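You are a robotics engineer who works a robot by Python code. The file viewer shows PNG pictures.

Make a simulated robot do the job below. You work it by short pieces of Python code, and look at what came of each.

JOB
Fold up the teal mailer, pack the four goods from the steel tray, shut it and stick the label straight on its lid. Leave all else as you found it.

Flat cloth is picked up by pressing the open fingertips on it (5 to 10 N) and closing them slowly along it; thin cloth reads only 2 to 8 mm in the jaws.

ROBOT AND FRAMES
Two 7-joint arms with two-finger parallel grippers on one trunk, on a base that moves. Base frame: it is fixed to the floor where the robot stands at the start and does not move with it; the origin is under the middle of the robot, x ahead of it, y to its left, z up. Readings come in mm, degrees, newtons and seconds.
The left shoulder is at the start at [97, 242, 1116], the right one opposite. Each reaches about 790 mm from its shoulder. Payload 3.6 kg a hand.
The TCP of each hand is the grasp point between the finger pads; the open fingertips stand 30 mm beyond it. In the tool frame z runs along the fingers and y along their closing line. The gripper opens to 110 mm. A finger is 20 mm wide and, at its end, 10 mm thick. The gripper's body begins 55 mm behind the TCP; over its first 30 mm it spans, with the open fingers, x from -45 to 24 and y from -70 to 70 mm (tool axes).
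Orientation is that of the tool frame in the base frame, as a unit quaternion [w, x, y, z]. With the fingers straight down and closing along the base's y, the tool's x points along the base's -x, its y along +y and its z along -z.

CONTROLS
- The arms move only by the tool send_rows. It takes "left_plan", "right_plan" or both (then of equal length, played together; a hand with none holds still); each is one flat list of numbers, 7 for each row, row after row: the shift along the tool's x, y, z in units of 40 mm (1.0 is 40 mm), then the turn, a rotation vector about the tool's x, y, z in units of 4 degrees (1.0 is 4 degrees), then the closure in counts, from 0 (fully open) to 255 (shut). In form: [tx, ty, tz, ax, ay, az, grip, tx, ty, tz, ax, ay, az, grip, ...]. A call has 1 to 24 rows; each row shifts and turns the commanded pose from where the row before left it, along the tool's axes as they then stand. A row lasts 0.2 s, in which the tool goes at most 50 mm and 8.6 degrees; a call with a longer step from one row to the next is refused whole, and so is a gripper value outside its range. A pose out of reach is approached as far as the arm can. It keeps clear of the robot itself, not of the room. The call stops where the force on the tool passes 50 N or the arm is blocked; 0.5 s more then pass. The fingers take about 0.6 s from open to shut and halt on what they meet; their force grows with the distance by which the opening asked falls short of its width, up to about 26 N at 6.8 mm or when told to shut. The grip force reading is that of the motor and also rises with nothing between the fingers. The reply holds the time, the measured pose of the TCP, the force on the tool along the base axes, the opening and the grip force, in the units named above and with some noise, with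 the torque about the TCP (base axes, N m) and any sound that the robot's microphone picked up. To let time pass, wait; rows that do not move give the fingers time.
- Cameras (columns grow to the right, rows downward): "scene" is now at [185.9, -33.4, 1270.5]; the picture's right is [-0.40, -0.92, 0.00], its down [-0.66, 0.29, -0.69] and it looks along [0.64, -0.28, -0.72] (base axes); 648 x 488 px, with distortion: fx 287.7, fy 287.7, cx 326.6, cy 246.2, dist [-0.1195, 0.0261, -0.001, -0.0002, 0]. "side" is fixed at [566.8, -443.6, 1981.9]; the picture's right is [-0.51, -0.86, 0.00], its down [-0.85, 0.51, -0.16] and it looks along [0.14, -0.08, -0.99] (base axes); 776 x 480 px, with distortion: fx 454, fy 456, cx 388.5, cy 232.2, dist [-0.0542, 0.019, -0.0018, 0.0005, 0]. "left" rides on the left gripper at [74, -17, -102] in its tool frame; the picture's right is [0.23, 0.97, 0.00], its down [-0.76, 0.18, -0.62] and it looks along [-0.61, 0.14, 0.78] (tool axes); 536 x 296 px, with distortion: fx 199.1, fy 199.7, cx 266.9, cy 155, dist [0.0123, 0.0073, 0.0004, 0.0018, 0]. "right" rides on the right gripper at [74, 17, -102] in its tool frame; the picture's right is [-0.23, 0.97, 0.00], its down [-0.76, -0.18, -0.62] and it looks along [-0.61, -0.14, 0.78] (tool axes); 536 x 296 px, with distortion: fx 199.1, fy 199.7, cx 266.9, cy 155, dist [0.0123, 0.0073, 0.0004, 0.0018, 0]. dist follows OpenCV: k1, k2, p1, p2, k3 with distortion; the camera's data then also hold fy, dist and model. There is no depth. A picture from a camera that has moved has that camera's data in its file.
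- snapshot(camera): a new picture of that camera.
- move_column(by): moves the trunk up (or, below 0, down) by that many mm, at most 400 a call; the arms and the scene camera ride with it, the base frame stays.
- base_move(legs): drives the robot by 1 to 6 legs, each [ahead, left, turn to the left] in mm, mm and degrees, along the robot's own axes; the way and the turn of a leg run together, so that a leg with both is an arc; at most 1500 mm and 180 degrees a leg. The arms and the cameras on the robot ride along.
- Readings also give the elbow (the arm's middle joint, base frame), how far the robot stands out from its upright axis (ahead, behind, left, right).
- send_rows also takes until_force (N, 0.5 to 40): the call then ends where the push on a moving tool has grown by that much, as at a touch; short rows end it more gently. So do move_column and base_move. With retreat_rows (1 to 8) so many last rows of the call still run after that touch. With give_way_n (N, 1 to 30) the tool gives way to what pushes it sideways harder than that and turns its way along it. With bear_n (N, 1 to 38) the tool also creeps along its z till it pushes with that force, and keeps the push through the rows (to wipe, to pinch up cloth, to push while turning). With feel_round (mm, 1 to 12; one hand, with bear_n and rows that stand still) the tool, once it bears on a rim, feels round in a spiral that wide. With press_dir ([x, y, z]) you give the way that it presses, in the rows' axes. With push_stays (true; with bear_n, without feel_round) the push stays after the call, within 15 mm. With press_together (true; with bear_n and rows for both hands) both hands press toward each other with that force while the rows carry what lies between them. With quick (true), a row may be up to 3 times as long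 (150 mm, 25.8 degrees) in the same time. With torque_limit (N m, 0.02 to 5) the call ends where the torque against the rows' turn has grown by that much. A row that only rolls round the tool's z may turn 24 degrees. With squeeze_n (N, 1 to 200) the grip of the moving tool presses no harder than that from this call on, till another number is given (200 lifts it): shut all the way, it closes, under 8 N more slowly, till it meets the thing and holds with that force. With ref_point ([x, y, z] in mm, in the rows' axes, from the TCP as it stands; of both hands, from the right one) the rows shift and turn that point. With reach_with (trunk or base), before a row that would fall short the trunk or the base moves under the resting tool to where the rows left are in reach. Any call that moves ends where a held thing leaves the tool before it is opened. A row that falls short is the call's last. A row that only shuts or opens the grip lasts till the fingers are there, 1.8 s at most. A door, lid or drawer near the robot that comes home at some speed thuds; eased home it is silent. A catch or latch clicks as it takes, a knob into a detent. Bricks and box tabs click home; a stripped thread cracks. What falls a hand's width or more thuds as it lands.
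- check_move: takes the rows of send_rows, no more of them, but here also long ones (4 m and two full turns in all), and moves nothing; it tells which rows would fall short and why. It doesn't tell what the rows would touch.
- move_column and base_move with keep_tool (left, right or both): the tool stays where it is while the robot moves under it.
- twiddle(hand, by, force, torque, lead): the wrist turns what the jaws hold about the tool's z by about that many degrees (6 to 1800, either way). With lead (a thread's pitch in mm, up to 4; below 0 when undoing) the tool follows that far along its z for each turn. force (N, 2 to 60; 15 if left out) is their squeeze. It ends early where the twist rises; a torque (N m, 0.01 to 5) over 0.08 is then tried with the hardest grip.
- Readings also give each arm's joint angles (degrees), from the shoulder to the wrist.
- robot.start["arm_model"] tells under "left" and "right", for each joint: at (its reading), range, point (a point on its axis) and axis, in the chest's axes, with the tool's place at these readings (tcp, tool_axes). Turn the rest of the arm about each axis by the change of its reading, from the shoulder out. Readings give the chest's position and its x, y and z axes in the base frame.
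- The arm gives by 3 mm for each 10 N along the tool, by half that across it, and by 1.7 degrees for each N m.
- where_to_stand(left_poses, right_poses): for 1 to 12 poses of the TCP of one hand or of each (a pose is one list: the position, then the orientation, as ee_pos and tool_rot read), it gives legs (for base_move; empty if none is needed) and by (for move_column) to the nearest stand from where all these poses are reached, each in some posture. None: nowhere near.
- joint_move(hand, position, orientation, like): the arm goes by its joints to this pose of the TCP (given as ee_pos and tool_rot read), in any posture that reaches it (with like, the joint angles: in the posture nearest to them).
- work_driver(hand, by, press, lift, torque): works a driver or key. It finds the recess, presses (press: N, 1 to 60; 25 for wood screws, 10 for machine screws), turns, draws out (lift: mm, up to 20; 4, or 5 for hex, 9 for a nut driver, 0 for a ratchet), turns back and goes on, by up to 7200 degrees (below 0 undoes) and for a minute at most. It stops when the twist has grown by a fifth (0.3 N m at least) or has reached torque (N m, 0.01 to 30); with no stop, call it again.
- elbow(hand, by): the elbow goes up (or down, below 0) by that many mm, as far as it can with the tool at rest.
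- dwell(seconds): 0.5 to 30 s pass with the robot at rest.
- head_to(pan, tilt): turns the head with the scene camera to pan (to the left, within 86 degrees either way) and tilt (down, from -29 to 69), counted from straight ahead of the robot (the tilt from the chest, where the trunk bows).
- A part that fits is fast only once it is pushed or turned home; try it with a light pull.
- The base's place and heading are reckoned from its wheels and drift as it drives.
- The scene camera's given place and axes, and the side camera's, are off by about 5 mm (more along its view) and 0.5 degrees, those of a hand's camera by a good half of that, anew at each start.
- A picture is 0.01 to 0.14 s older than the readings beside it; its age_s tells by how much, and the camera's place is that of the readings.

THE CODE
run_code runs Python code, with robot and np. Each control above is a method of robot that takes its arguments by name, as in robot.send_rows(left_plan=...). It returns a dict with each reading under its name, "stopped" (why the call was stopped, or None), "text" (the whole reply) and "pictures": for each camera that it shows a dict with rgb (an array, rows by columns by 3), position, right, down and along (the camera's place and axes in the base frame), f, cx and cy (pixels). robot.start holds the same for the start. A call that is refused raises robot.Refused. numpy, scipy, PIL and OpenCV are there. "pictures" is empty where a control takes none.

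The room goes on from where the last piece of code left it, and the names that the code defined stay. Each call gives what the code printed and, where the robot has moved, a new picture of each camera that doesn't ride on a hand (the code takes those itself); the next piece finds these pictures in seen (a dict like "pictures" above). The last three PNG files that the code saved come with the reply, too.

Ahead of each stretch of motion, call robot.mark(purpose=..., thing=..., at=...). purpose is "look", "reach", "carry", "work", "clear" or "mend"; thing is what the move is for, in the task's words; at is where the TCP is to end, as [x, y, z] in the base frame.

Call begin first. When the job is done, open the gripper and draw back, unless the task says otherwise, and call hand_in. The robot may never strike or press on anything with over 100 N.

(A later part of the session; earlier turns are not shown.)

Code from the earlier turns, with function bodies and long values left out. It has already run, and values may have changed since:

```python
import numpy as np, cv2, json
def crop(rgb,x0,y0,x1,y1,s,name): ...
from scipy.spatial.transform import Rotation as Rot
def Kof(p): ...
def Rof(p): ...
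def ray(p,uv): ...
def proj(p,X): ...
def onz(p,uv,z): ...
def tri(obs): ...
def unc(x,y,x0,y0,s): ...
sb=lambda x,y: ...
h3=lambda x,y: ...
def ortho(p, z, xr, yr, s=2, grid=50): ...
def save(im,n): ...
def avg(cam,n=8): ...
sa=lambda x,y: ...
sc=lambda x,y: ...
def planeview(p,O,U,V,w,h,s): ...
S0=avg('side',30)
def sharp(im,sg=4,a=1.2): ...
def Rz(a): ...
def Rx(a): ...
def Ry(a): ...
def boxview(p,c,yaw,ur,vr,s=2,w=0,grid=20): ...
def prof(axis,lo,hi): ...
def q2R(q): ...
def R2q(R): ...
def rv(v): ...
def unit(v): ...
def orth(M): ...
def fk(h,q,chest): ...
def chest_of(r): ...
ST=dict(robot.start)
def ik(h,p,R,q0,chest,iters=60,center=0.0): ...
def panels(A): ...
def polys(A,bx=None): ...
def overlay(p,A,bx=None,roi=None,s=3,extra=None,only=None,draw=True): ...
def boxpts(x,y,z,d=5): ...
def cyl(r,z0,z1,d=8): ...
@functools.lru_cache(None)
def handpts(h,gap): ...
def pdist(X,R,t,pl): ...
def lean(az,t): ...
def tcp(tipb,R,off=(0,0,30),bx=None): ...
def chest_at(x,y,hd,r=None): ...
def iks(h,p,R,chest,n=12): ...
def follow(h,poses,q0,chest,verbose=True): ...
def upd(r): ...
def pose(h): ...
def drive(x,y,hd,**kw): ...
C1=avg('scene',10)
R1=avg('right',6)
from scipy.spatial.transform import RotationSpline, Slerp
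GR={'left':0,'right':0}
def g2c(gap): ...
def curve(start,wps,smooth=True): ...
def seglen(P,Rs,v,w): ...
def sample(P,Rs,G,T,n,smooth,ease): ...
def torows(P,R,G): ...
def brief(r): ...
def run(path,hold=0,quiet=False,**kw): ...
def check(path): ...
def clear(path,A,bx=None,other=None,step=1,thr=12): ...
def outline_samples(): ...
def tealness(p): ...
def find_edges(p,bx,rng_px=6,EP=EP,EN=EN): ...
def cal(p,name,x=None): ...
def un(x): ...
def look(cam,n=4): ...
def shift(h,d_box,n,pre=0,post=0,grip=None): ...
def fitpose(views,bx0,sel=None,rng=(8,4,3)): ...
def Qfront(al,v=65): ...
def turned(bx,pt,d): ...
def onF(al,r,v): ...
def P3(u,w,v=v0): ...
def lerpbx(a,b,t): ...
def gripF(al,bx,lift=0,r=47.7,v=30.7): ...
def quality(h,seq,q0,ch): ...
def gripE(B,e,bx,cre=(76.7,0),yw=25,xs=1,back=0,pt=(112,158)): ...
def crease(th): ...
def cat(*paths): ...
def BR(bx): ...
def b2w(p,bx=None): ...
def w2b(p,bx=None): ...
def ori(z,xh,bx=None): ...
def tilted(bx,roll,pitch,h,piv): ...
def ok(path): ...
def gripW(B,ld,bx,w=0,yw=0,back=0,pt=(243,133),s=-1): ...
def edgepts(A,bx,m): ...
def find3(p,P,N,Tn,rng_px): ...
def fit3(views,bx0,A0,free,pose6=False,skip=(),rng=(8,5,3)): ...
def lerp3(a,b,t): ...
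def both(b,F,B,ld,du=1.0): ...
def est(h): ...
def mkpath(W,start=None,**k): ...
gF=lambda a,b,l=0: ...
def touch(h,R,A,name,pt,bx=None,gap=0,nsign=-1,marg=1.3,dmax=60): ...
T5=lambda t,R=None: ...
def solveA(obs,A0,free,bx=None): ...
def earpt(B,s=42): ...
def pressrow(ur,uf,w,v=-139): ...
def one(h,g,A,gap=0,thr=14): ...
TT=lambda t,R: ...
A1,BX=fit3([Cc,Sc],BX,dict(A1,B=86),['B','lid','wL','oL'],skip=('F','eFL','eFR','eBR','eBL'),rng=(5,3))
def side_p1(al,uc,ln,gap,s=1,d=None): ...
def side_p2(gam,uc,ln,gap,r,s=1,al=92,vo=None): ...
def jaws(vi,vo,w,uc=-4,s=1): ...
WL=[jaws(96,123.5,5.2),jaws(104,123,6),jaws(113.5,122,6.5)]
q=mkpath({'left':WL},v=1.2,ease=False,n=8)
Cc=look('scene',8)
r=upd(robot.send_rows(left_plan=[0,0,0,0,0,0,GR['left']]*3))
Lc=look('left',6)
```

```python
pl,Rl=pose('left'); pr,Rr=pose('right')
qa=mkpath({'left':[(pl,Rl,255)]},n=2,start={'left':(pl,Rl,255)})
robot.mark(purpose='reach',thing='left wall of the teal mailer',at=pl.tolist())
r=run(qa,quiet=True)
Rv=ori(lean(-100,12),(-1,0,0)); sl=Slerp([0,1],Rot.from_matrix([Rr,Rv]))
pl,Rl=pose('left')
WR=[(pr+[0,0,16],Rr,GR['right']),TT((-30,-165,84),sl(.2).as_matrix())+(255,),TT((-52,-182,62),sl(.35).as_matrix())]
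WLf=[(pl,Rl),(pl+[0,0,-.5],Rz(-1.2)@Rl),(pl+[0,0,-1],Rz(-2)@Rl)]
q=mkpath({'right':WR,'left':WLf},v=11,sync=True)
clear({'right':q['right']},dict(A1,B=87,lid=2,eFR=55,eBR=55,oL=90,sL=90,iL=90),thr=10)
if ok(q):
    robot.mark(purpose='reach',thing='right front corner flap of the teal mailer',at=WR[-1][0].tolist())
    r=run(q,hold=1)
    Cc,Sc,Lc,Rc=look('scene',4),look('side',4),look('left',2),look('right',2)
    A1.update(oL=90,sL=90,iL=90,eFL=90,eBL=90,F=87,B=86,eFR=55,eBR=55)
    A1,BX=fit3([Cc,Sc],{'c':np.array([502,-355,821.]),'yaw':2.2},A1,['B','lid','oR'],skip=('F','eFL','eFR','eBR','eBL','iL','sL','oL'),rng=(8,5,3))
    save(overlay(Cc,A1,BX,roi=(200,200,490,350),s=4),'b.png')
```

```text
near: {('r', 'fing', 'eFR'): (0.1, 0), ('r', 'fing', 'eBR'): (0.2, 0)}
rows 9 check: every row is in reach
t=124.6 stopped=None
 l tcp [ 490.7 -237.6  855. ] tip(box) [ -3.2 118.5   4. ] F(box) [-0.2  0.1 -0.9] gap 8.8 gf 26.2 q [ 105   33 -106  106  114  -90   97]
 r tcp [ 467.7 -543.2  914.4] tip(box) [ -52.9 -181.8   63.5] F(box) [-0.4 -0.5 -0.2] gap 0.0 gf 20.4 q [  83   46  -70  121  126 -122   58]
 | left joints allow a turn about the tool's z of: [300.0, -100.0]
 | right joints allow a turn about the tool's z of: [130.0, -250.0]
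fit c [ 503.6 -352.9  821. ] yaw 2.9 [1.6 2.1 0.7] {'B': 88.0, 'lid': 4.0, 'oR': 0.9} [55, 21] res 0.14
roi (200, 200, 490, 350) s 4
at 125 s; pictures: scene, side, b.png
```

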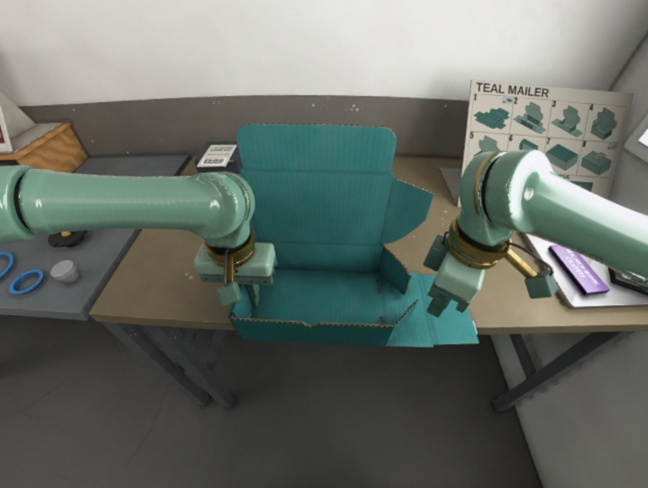

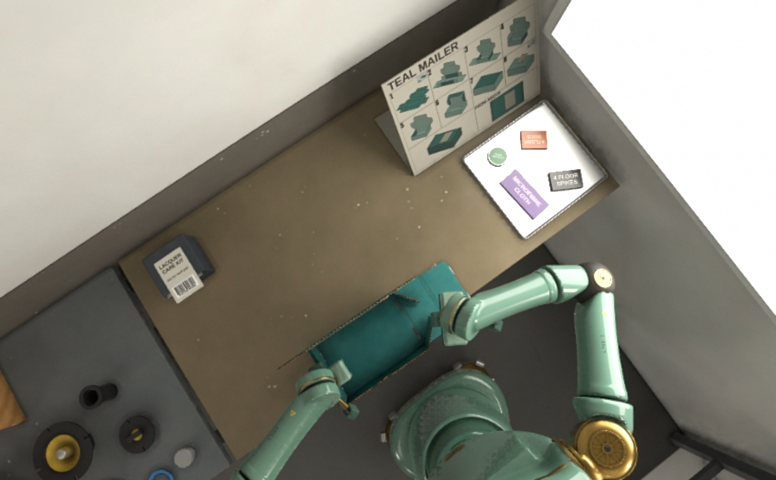

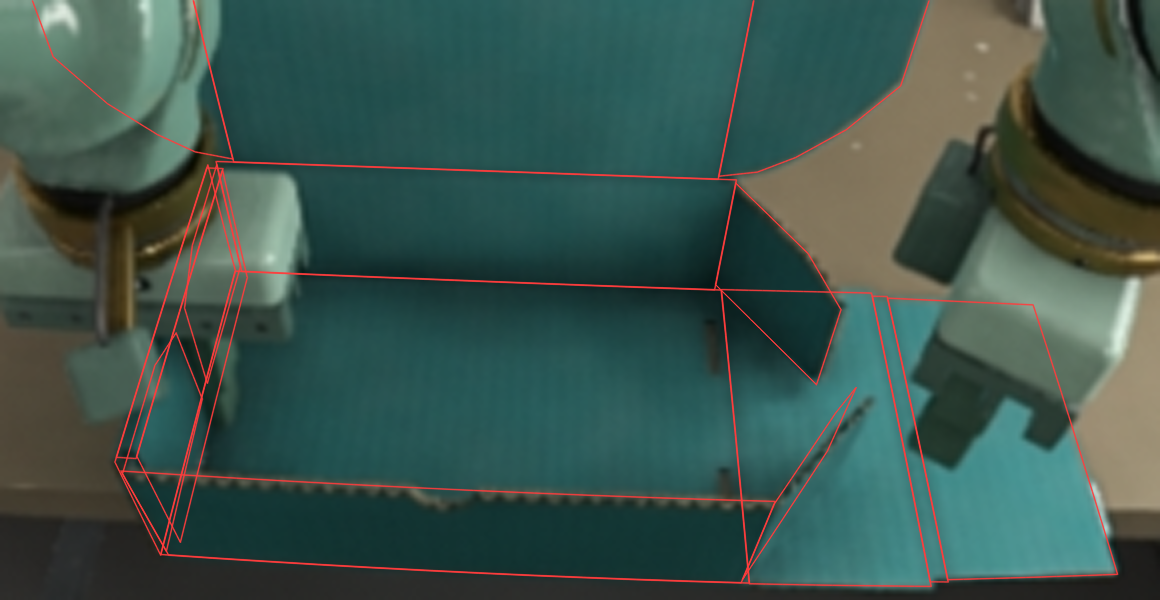

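```python
Rv=ori(lean(-100,12),(-1,0,0)); pr,Rr=pose('right'); sl=Slerp([0,1],Rot.from_matrix([Rr,Rv]))
es3=(42,72,100,122,142,158,172)
Rf=[sl(t).as_matrix() for t in (.2,.45,.7,.9,1,1,1)]
tfr=[touch('right',R,dict(A1,eFR=e),'eFR',(-76.7-40,-117.7-53)) for e,R in zip(es3,Rf)]
q1=mkpath({'right':[TT(t,R) for t,R in zip(tfr,Rf)]},v=12,w=7)
Rb=[ori(lean(-az,tl),(-1,-0.3*(az-100)/40,0)) for az,tl in [(104,48),(110,46),(116,43),(124,40),(132,38),(138,36),(142,35)]]
es4=(48,75,100,122,142,158,172)
tbr=[touch('right',R,dict(A1,eBR=e),'eBR',(76.7+42,-117.7-53)) for e,R in zip(es4,Rb)]
sl=Slerp([0,1],Rot.from_matrix([Rv,Rb[0]]))
q2=mkpath({'right':[TT(tfr[4],Rv),TT(tfr[2]+[2,0,1],Rv),TT((-20,-158,48),sl(.3).as_matrix()),TT((18,-182,46),sl(.75).as_matrix()),TT(tbr[0]+[2,-5,0],Rb[0])]},v=20,w=7,start={'right':TT(tfr[-1],Rv)+(255,)})
q3=mkpath({'right':[TT(t,R) for t,R in zip(tbr[1:],Rb[1:])]},v=11,w=6,start={'right':TT(tbr[0]+[2,-5,0],Rb[0])+(255,)})
clear(q1,dict(A1,eFR=180),thr=10);clear(q2,dict(A1,eFR=88),thr=10);clear(q3,dict(A1,eFR=88,eBR=180),thr=10)
Rs=ori(lean(-90,45),(-1,0,0)); sl=Slerp([0,1],Rot.from_matrix([Rb[-1],Rs]))
q4=mkpath({'right':[TT(tbr[4],Rb[4]),TT(tbr[2]+[0,0,3],Rb[2]),TT((15,-155,48),Rb[1]),TT((-30,-240,42),Rs),TT((-65,-300,22),Rs)]},v=24,w=7,start={'right':TT(tbr[-1],Rb[-1])+(255,)})
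clear(q4,dict(A1,eFR=88,eBR=88),thr=10)
if ok(cat(q1,q2,q3,q4)):
    robot.mark(purpose='work',thing='right front corner flap of the teal mailer',at=q1['right'][0][-1].tolist())
    r=run(q1,hold=2)
    robot.mark(purpose='work',thing='right back corner flap of the teal mailer',at=q3['right'][0][-1].tolist())
    r=run(cat(q2,q3),hold=2)
    robot.mark(purpose='reach',thing='right side wall of the teal mailer',at=q4['right'][0][-1].tolist())
    r=run(q4)
    Cc,Sc,Lc,Rc=look('scene',4),look('side',6),look('left',2),look('right',2)
    A1.update(eFR=88,eBR=88)
    A1,BX=fit3([Cc,Sc],BX,A1,['B','lid','oR','wR'],skip=('F','eFL','eFR','eBR','eBL','iL','sL','oL'),rng=(6,4,3))
    save(overlay(Cc,A1,BX,roi=(340,170,490,350),s=4),'b.png')
    save(overlay(Sc,A1,BX,roi=(375,245,490,355),s=6),'c.png')
    save(overlay(Rc,A1,BX,roi=(130,0,536,260),s=2),'a.png')
```

```text
near: {('r', 'fing', 'F'): (9.5, 13), ('r', 'fing', 'eFR'): (9.5, 13)}
near: {('r', 'fing', 'F'): (9.5, 0), ('r', 'fing', 'eFR'): (0.0, 4)}
near: {('r', 'fing', 'B'): (7.5, 13), ('r', 'fing', 'eBR'): (7.5, 13)}
near: {('r', 'fing', 'B'): (7.5, 0), ('r', 'fing', 'eBR'): (0.0, 4)}
rows 49 check: every row is in reach
t=127.7 stopped=None
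 l tcp [ 490.2 -237.6  854.6] tip(box) [ -7.4 115.8   3.6] F(box) [-0.8 -0.2  0. ] gap 8.8 gf 26.4 q [ 105   33 -106  106  114  -89   96]
 r tcp [ 447.7 -429.4  889.3] tip(box) [-58.7 -67.4  39. ] F(box) [1.1 0.9 0.2] gap 0.0 gf 20.8 q [  84   30  -78  119  109 -106  123]
 | left_mean force: [-0.61, 1.23, 0.12]
 | right_mean force: [0.54, -0.22, 0.17]
 | right joints allow a turn about the tool's z of: [50.0, -320.0]
t=133.2 stopped=None
 l tcp [ 490.4 -237.6  854.6] tip(box) [ -7.3 115.8   3.6] F(box) [-0.1  0.2  0.7] gap 8.8 gf 25.8 q [ 105   33 -106  106  114  -89   97]
 r tcp [ 553.8 -427.6  884.4] tip(box) [ 59.7 -66.5  38.8] F(box) [ 0.3 -0.9 -0.1] gap 0.0 gf 20.5 q [ 70  33 -67 115  74 -92  90]
 | left_mean force: [0.67, 0.11, 0.12]
 | right_mean force: [-0.61, 0.01, 0.13]
 | right joints allow a turn about the tool's z of: [110.0, -270.0]
t=136.3 stopped=None
 l tcp [ 490.2 -237.8  854.6] tip(box) [ -7.4 115.6   3.6] F(box) [ 0.4  0.8 -0.4] gap 8.8 gf 25.3 q [ 105   33 -106  106  114  -89   97]
 r tcp [ 456.9 -678.3  863.2] tip(box) [ -63.4 -301.4   21. ] F(box) [-0.  -0.4  0.1] gap 0.0 gf 20.6 q [ 42  82 -47 113 140 -69  33]
 | right joints allow a turn about the tool's z of: [140.0, -270.0]
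fit c [ 503.2 -353.3  821. ] yaw 3.3 [-0.4 -0.4  0.4] {'B': 84.0, 'lid': 3.3, 'oR': 0.4, 'wR': 2.9} [65, 50] res 0.16
roi (340, 170, 490, 350) s 4
roi (375, 245, 490, 355) s 6
roi (130, 0, 536, 260) s 2
at 136 s; pictures: scene, side, b.png, c.png, a.png
```

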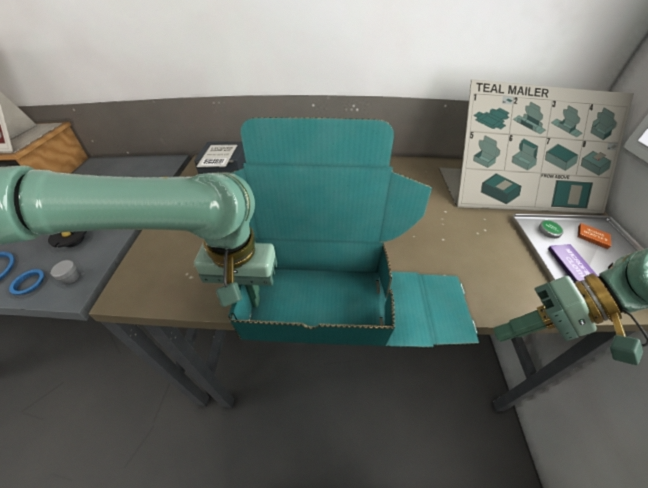

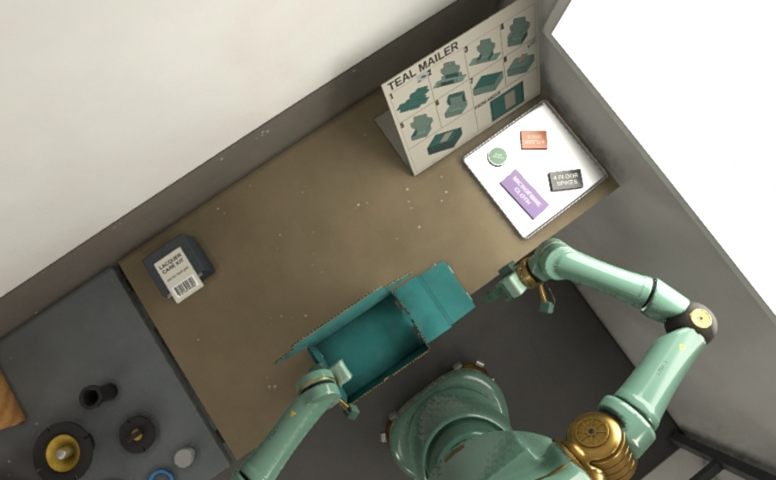

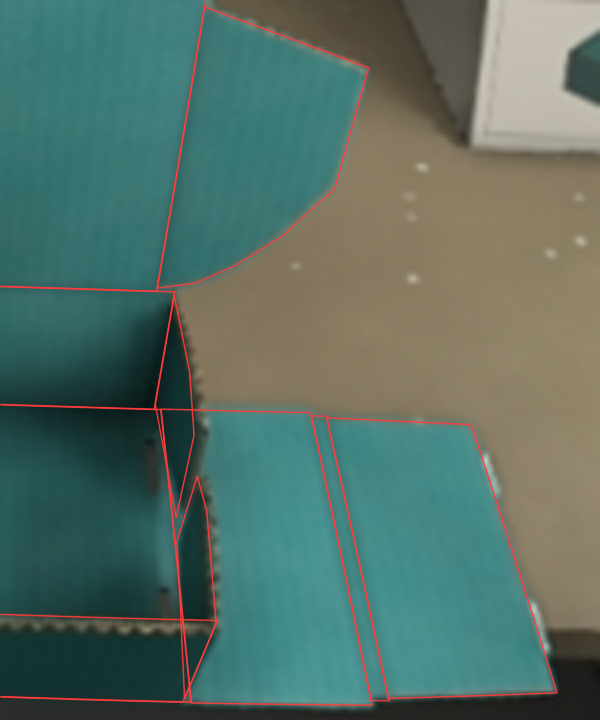

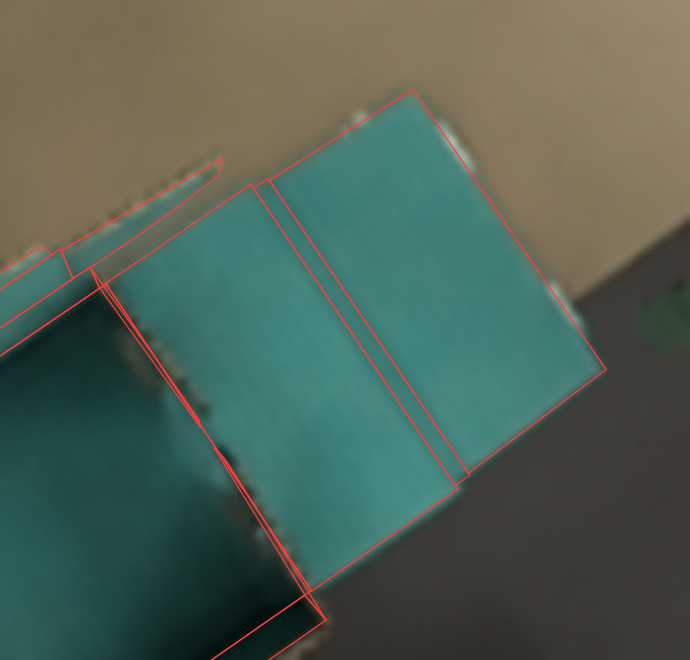

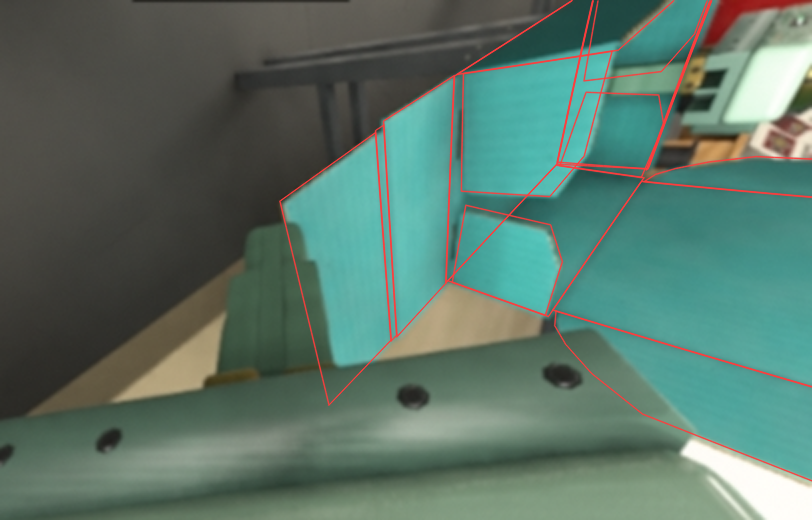

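```python
Rd=ori((0,0,-1),(-1,0,0))
w0=side_p1(0,-65,45,0,s=-1,d=16)
pre=(w0[0]+BR(BX)@[0,-9,-2],w0[1],255)
WR=[side_p1(a,u,l,g,s=-1,d=d) for a,u,l,g,d in [(3,-65,45,0,16),(12,-65,45,0,17),(24,-64,45,0,18),(36,-60,45,0,20),(48,-53,45,12,None),(60,-44,36,34,None),(74,-32,23,58,None),(88,-20,10,80,None)]]
q0=mkpath({'right':[pre]},v=14); q1=mkpath({'right':WR},v=14,w=6,start={'right':pre})
W2=[side_p2(8,-17,8,80,51,-1),side_p2(28,-13,5,80,50,-1),side_p2(48,-9,2,80,51,-1),side_p2(68,-6,0,80,53,-1),side_p2(86,-5,0,80,55,-1),side_p2(102,-5,0,0,51,-1,vo=140,al=91),side_p2(116,-5,0,0,54,-1,vo=132,al=90)]
q2=mkpath({'right':W2},v=9,w=4,start={'right':WR[-1]})
clear(q0,A1,thr=15); clear(q2,dict(A1,oR=90,sR=90,iR=90),thr=10)
if ok(cat(q0,q1,q2)):
    robot.mark(purpose='work',thing='right side wall of the teal mailer',at=WR[-1][0].tolist())
    r=run(cat(q0,q1))
    Cc=look('scene',2); a=overlay(Cc,dict(A1,oR=88),BX,roi=(340,170,490,350),s=3)
    if not r['stopped'] and np.linalg.norm(r['right_force'])<4:
        robot.mark(purpose='work',thing='right inner wall of the teal mailer',at=W2[-1][0].tolist())
        r=run(q2,hold=1)
    Cc,Rc=look('scene',2),look('right',2)
    A2=dict(A1,oR=90,sR=60,iR=56)
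    save(np.hstack([a,overlay(Cc,A2,BX,roi=(310,170,460,350),s=3,draw=False)]),'b.png')
    save(overlay(Rc,A2,BX,roi=(100,0,436,200),s=2.5,only=['oR','sR','iR','F']),'a.png')
```

```text
near: {('r', 'fing', 'iR'): (6.1, 3), ('r', 'fing', 'table'): (13.3, 4), ('r', 'body', 'table'): (0.4, 4)}
near: {}
rows 34 check: every row is in reach
t=140.6 stopped=None
 l tcp [ 490.4 -237.5  854.7] tip(box) [ -6.1 116.2   3.7] F(box) [ 0.2  1.  -0.1] gap 8.8 gf 26.1 q [ 105   33 -106  106  114  -89   97]
 r tcp [ 494.  -534.2  975.5] tip(box) [ -19.5 -175.1  124.9] F(box) [-0.3 -0.4 -0.3] gap 79.6 gf 0.1 q [  94   46  -70  116  133 -117  112]
 | right joints allow a turn about the tool's z of: [100.0, -310.0]
roi (340, 170, 490, 350) s 3
t=143.9 stopped=None
 l tcp [ 490.3 -237.6  854.6] tip(box) [ -6.2 116.2   3.6] F(box) [0.5 0.4 0.6] gap 8.8 gf 25.9 q [ 105   33 -106  106  114  -89   97]
 r tcp [ 506.  -451.5  907.4] tip(box) [ -2.9 -98.1  56.4] F(box) [ 0.1 -0.8  3.5] gap 66.3 gf 0.0 q [  92   26  -81  104  122 -119  120]
 | right joints allow a turn about the tool's z of: [100.0, -310.0]
roi (310, 170, 460, 350) s 3
roi (100, 0, 436, 200) s 2.5
at 144 s; pictures: scene, side, b.png, a.png
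```

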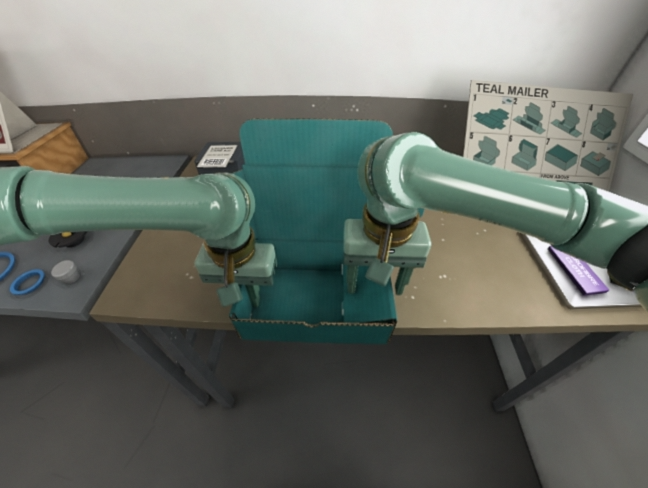

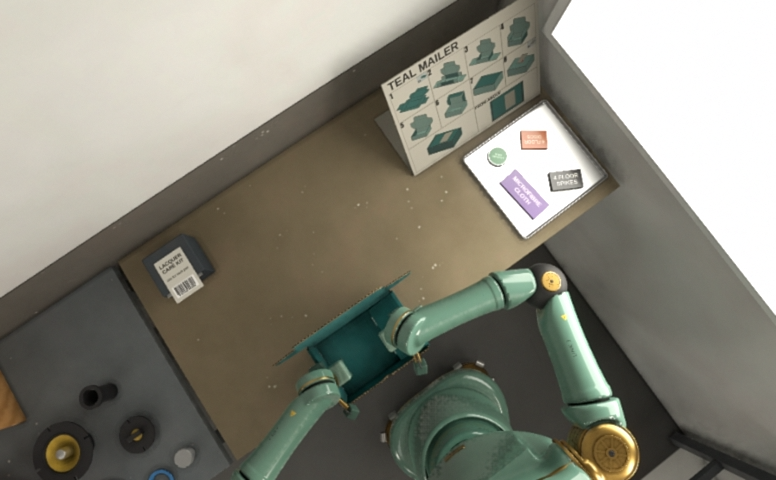

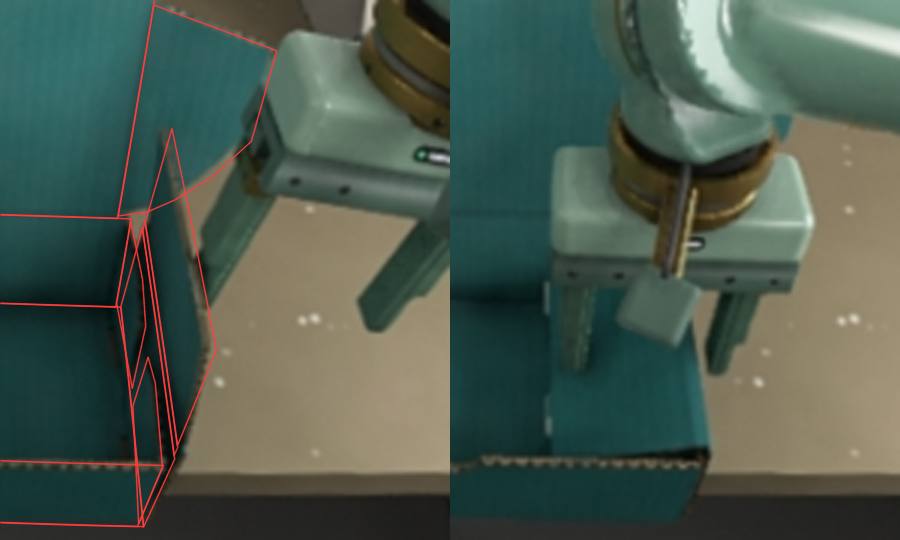

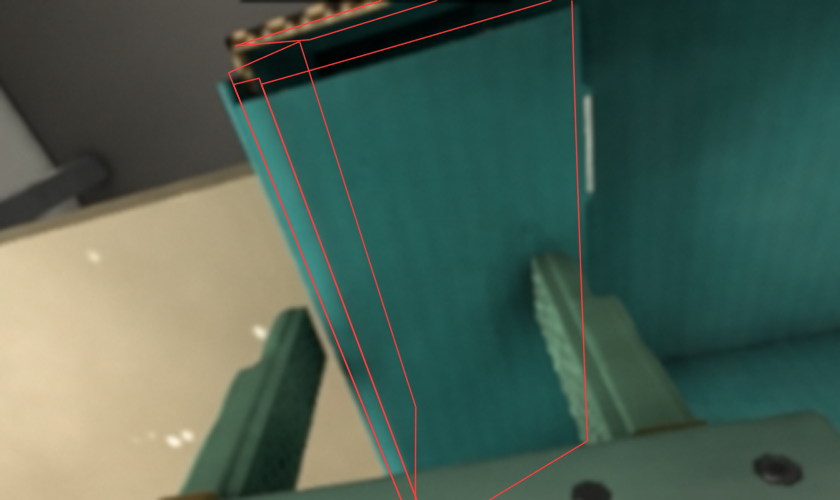

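```python
J=lambda vi,vo,w:jaws(vi,vo,w,-4,-1)
WR=[side_p2(130,-4,0,0,58,-1,vo=127,al=90),side_p2(144,-4,0,0,63,-1,vo=125,al=90),J(84,125,14),J(87,124.5,6.5)]
q=mkpath({'right':WR},v=6)
robot.mark(purpose='work',thing='right inner wall of the teal mailer',at=J(113.5,122,6.5)[0].tolist())
r=run(q)
if not r['stopped'] and np.linalg.norm(r['right_force'])<5:
    WR=[J(96,123.5,6),J(104,123,6.5),J(113.5,122,7)]
    q=mkpath({'right':WR},v=1.2,ease=False,n=7)
    q2=mkpath({'right':[WR[-1][:2]+(255,)]},n=2,start={'right':WR[-1][:2]+(255,)})
    r=run(cat(q,q2),hold=1)
Rc=look('right',4); crop(Rc['rgb'],150,0,340,160,4,'a.png')
```

```text
t=146.1 stopped=None
 l tcp [ 490.3 -237.8  854.6] tip(box) [ -6.3 116.    3.6] F(box) [ 0.8 -1.5 -0.1] gap 8.8 gf 26.0 q [ 105   33 -106  106  114  -89   97]
 r tcp [ 503.6 -458.   857.1] tip(box) [  -5.6 -104.6    6.1] F(box) [0.4 1.4 1.7] gap 38.6 gf 1.3 q [  84   27  -80  104  114 -117  116]
 | right joints allow a turn about the tool's z of: [60.0, -310.0]
t=148.3 stopped=None
 l tcp [ 490.6 -237.8  854.6] tip(box) [ -6.  115.9   3.6] F(box) [1.7 0.2 0.7] gap 8.8 gf 26.0 q [ 105   33 -106  106  114  -89   97]
 r tcp [ 504.2 -470.8  859. ] tip(box) [  -5.8 -117.5    8. ] F(box) [-2.3 -0.4  2.4] gap 8.9 gf 26.4 q [  84   29  -80  105  114 -117  115]
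 | left_mean force: [1.9, -0.73, -0.01]
 | right_mean force: [-2.04, 0.42, 1.41]
 | right joints allow a turn about the tool's z of: [60.0, -310.0]
at 148 s; pictures: scene, side, a.png
```

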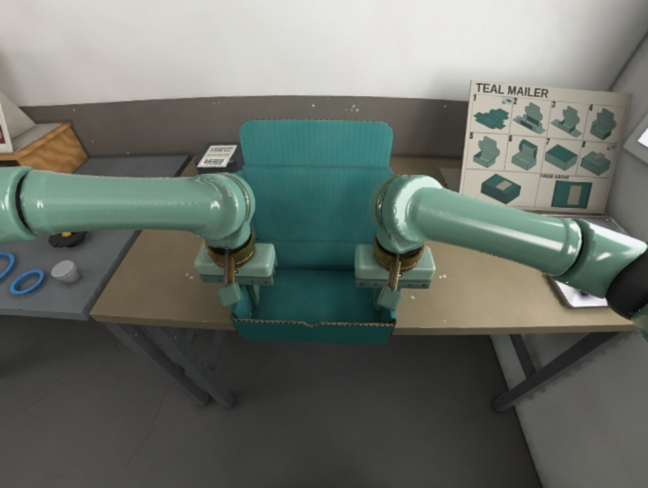

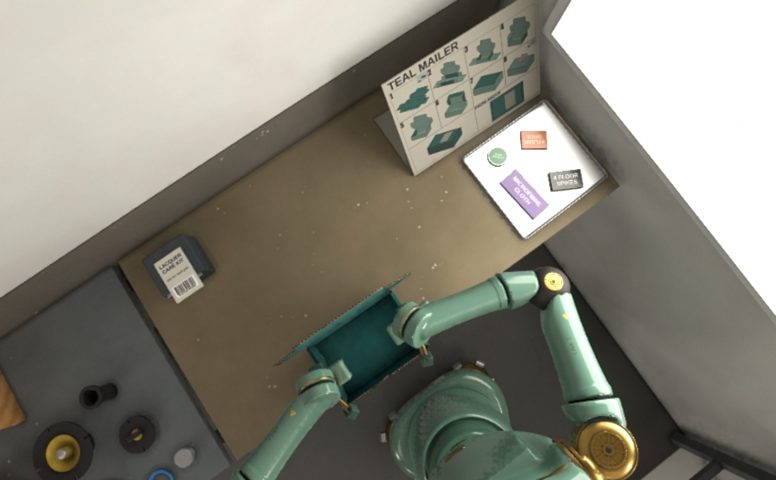

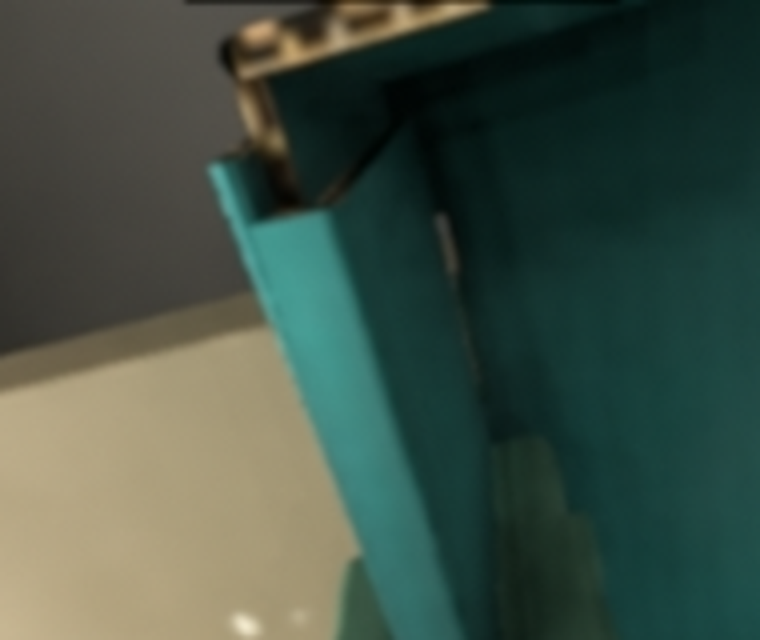

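```python
pr,Rr=pose('right')
q0=mkpath({'right':[(pr,Rr,g2c(30))]},n=2)
q1=mkpath({'right':[(pr+[0,0,85],Rr),(pr+[-10,-110,125],Rr,g2c(80))]},v=30,start={'right':(pr,Rr,g2c(30))})
robot.mark(purpose='clear',thing='right wall of the teal mailer',at=q1['right'][0][-1].tolist())
r=run(cat(q0,q1))
Cc=look('scene',6); crop(Cc['rgb'],280,220,420,350,5,'b.png')
Sx=cal(S0,'side'); Cx=cal(C1,'scene'); Rx1=cal(R1,'right')
zt=838
im=[ortho(p,zt,(540,810),(-1100,-810),1.9,50) for p in (Sx,Cx,Rx1)]
save(np.hstack(im),'a.png')
```

```text
t=151.2 stopped=None
 l tcp [ 490.2 -237.6  854.6] tip(box) [ -6.4 116.2   3.6] F(box) [ 0.3 -0.1  0.9] gap 8.8 gf 26.1 q [ 105   33 -106  106  114  -89   96]
 r tcp [ 493.9 -583.3  984.2] tip(box) [ -22.3 -229.3  133.2] F(box) [-0.1  0.3 -0.3] gap 79.6 gf 0.1 q [ 101   50  -78  117  138 -126  114]
 | right joints allow a turn about the tool's z of: [100.0, -310.0]
at 151 s; pictures: scene, side, b.png, a.png
```

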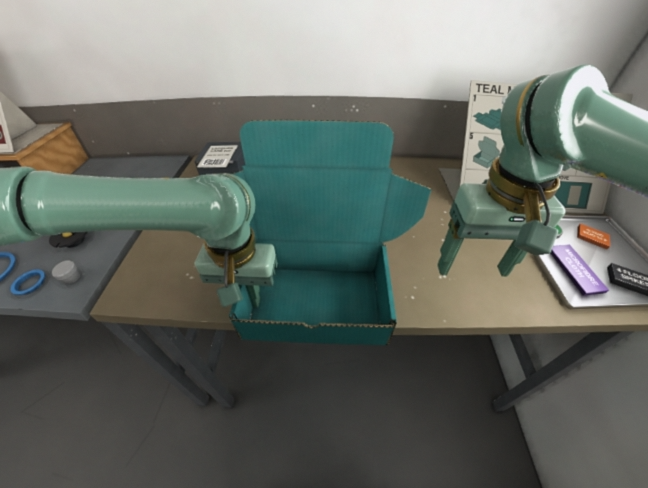

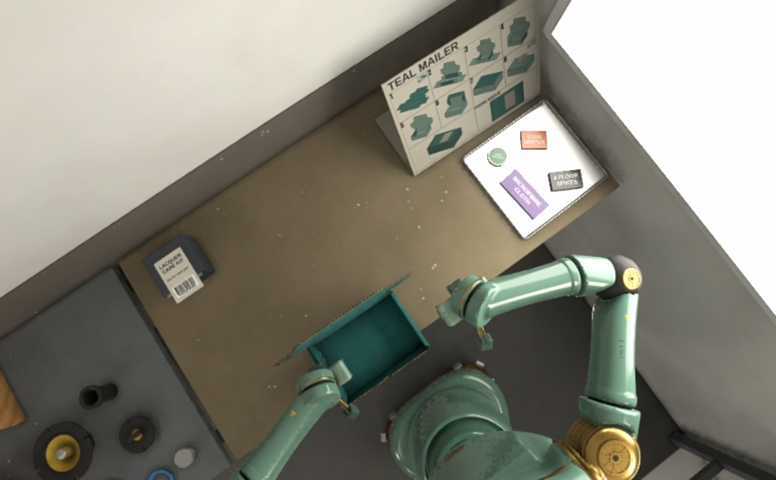

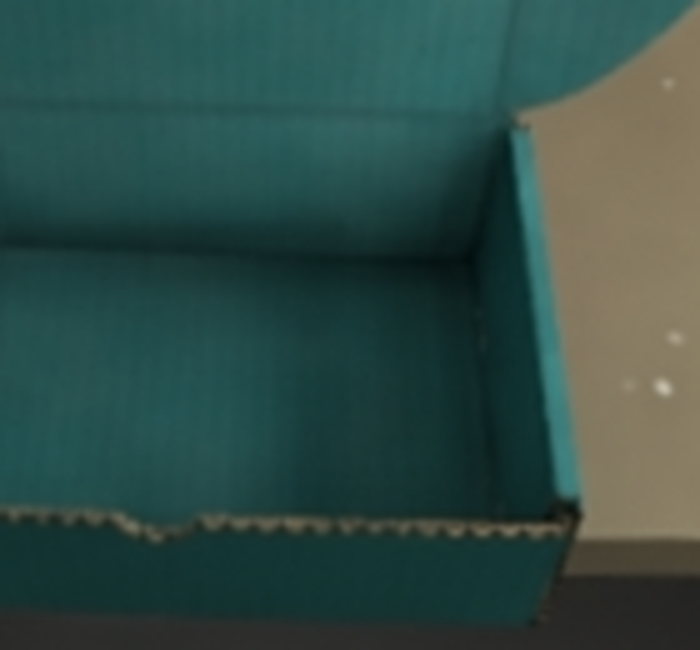

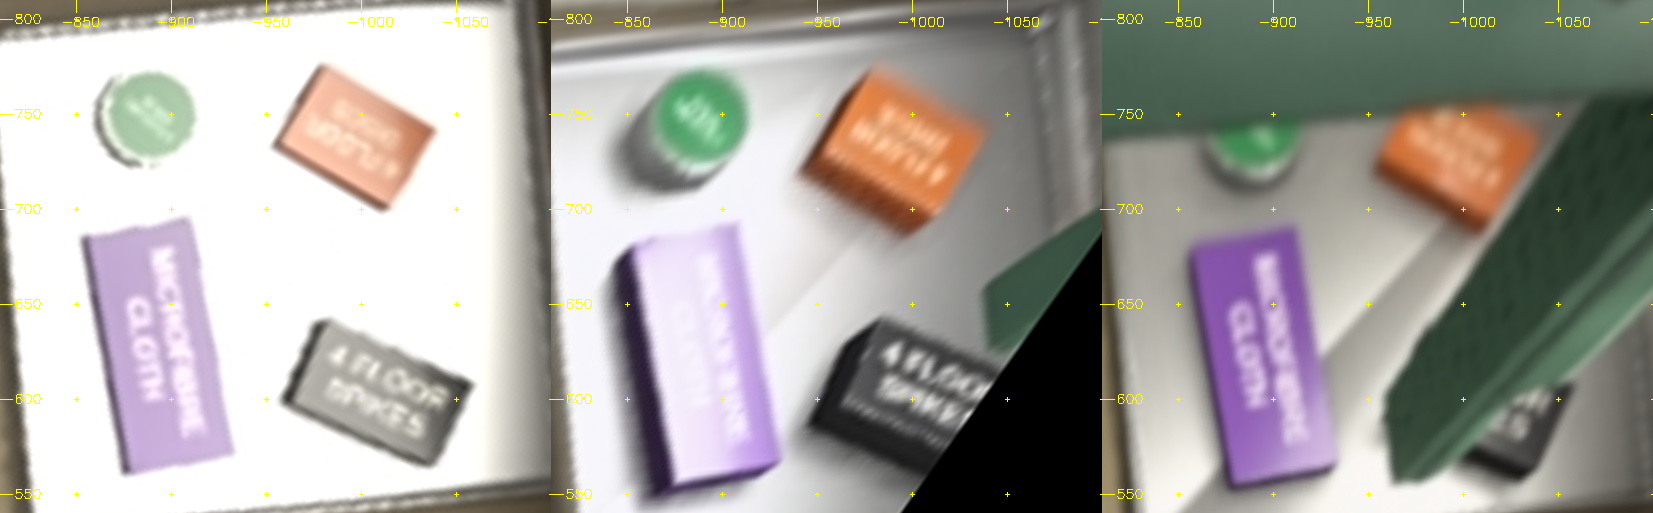

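```python
import inspect
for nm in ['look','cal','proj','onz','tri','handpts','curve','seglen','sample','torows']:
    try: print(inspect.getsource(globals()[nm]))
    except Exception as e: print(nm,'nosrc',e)
A1.update(F=84,oR=90,sR=90,iR=90,eFR=90,eBR=90)
S=look('side'); C=look('scene')
save(cv2.resize(S['rgb'],None,fx=2,fy=2,interpolation=cv2.INTER_CUBIC),'a.png')
save(cv2.resize(C['rgb'],None,fx=2,fy=2,interpolation=cv2.INTER_CUBIC),'b.png')
print({k:v for k,v in ST.items() if k not in('text',)})
```

```text
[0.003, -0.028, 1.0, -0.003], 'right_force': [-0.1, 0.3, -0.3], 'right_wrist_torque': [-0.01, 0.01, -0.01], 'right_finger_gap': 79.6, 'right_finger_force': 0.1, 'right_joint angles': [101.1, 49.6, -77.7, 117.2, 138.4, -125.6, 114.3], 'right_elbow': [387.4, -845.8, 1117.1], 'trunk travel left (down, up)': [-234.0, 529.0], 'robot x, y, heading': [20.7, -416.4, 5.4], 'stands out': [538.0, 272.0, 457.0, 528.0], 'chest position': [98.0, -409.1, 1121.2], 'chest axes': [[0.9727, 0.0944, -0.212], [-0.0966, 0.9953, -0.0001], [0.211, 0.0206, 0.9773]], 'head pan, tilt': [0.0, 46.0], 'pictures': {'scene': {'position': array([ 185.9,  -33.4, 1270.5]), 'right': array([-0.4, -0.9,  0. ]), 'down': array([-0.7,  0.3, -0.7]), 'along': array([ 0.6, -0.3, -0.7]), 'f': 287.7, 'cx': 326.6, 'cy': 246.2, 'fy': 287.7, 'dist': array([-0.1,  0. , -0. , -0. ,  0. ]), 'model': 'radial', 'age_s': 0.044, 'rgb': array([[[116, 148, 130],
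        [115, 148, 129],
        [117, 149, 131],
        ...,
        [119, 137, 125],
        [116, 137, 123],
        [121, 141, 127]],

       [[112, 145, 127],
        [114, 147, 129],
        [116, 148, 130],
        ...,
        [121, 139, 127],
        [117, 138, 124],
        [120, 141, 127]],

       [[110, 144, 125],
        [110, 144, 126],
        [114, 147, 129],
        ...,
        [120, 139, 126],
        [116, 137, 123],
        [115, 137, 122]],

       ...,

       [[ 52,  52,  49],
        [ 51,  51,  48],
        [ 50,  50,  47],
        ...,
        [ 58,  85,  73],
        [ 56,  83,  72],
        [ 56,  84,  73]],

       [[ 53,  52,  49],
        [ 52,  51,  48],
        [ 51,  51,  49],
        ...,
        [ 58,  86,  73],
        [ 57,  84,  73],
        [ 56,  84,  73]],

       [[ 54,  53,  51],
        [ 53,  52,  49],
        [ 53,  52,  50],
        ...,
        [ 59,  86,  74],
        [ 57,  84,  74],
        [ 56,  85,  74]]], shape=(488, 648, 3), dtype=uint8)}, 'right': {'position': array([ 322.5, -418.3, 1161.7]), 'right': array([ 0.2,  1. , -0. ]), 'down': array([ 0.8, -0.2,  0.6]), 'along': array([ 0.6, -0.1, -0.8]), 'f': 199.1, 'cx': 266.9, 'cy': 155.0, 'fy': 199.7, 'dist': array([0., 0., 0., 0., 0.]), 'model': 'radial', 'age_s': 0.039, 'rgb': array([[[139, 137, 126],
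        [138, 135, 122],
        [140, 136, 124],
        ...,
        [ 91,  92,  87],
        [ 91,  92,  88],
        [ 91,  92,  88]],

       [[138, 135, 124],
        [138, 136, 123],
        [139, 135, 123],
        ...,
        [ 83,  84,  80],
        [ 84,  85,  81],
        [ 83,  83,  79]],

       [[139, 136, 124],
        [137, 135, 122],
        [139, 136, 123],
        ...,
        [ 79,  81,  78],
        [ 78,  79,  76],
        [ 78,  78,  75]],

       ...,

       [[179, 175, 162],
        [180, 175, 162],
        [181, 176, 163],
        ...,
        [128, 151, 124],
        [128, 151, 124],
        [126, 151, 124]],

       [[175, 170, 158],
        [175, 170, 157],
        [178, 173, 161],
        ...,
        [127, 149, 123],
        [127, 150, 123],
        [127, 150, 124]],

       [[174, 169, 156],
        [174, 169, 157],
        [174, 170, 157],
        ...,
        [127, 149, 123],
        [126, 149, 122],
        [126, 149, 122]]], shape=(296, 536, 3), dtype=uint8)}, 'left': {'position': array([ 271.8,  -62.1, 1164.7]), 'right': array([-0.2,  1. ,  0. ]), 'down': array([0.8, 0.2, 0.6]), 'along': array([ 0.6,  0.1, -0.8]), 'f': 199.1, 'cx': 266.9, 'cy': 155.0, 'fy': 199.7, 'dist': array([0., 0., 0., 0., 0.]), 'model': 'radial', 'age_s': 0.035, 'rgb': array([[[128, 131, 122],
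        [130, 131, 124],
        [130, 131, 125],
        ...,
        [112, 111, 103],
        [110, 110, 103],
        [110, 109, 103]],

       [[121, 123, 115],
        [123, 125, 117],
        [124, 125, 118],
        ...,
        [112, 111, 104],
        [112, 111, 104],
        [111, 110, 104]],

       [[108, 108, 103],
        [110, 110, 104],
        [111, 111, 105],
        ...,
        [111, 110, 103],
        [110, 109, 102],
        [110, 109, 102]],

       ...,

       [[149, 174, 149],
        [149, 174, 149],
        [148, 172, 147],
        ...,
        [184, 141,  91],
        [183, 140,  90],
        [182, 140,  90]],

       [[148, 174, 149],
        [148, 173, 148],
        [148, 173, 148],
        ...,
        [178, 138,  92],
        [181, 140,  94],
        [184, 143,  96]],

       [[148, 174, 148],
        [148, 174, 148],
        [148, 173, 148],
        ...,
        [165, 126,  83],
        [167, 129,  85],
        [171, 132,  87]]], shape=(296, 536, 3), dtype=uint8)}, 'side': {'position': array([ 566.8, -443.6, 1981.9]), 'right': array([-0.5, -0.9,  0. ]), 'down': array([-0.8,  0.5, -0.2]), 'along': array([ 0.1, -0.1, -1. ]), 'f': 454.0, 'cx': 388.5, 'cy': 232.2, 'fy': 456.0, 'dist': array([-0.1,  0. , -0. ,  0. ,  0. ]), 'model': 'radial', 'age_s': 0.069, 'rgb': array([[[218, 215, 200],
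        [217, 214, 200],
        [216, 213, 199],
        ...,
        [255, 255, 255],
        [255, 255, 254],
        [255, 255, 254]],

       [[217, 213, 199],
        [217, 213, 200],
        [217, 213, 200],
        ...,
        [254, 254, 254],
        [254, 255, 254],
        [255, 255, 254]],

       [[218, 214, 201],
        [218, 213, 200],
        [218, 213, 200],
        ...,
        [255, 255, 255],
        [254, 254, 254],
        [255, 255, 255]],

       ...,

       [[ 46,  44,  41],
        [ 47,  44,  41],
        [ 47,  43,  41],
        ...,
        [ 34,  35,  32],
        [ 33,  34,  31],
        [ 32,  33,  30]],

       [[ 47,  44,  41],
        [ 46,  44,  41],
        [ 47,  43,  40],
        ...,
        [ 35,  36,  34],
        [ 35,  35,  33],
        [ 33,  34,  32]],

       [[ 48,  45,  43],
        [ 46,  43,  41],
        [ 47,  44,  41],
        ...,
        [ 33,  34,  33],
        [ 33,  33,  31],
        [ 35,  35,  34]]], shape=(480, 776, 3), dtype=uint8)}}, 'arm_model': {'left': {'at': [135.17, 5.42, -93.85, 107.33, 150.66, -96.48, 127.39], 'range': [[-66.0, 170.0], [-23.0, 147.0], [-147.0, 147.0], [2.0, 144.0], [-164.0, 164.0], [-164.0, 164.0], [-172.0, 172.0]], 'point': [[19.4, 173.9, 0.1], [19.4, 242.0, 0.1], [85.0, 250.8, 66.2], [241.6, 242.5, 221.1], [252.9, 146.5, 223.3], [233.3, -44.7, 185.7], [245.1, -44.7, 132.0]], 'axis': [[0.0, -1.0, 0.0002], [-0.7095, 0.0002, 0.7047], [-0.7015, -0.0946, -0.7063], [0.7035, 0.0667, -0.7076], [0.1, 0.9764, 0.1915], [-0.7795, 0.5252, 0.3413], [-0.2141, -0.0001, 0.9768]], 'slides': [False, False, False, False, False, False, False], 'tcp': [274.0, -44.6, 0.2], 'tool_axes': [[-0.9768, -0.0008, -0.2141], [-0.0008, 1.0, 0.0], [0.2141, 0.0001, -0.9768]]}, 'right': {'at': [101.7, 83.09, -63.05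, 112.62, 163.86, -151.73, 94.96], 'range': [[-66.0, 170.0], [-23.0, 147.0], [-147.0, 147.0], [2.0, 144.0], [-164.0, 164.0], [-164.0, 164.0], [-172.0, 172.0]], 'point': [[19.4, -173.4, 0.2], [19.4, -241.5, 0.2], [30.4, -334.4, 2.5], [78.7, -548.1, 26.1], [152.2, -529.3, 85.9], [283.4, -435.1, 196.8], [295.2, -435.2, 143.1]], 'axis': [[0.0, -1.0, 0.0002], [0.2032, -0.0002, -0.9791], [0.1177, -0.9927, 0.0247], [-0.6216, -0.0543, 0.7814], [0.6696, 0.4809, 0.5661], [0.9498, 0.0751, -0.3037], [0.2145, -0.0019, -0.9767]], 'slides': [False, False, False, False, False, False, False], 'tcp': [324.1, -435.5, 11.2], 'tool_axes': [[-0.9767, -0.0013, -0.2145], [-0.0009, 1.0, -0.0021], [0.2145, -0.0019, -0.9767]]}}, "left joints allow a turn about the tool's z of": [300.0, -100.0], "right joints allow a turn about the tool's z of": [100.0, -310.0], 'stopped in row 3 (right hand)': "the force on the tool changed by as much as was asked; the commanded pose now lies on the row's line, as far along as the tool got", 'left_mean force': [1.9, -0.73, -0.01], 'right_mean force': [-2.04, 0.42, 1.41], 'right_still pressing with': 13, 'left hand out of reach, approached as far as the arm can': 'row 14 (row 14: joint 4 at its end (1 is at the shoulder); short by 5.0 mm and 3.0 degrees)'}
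at 151 s; pictures: a.png, b.png
```

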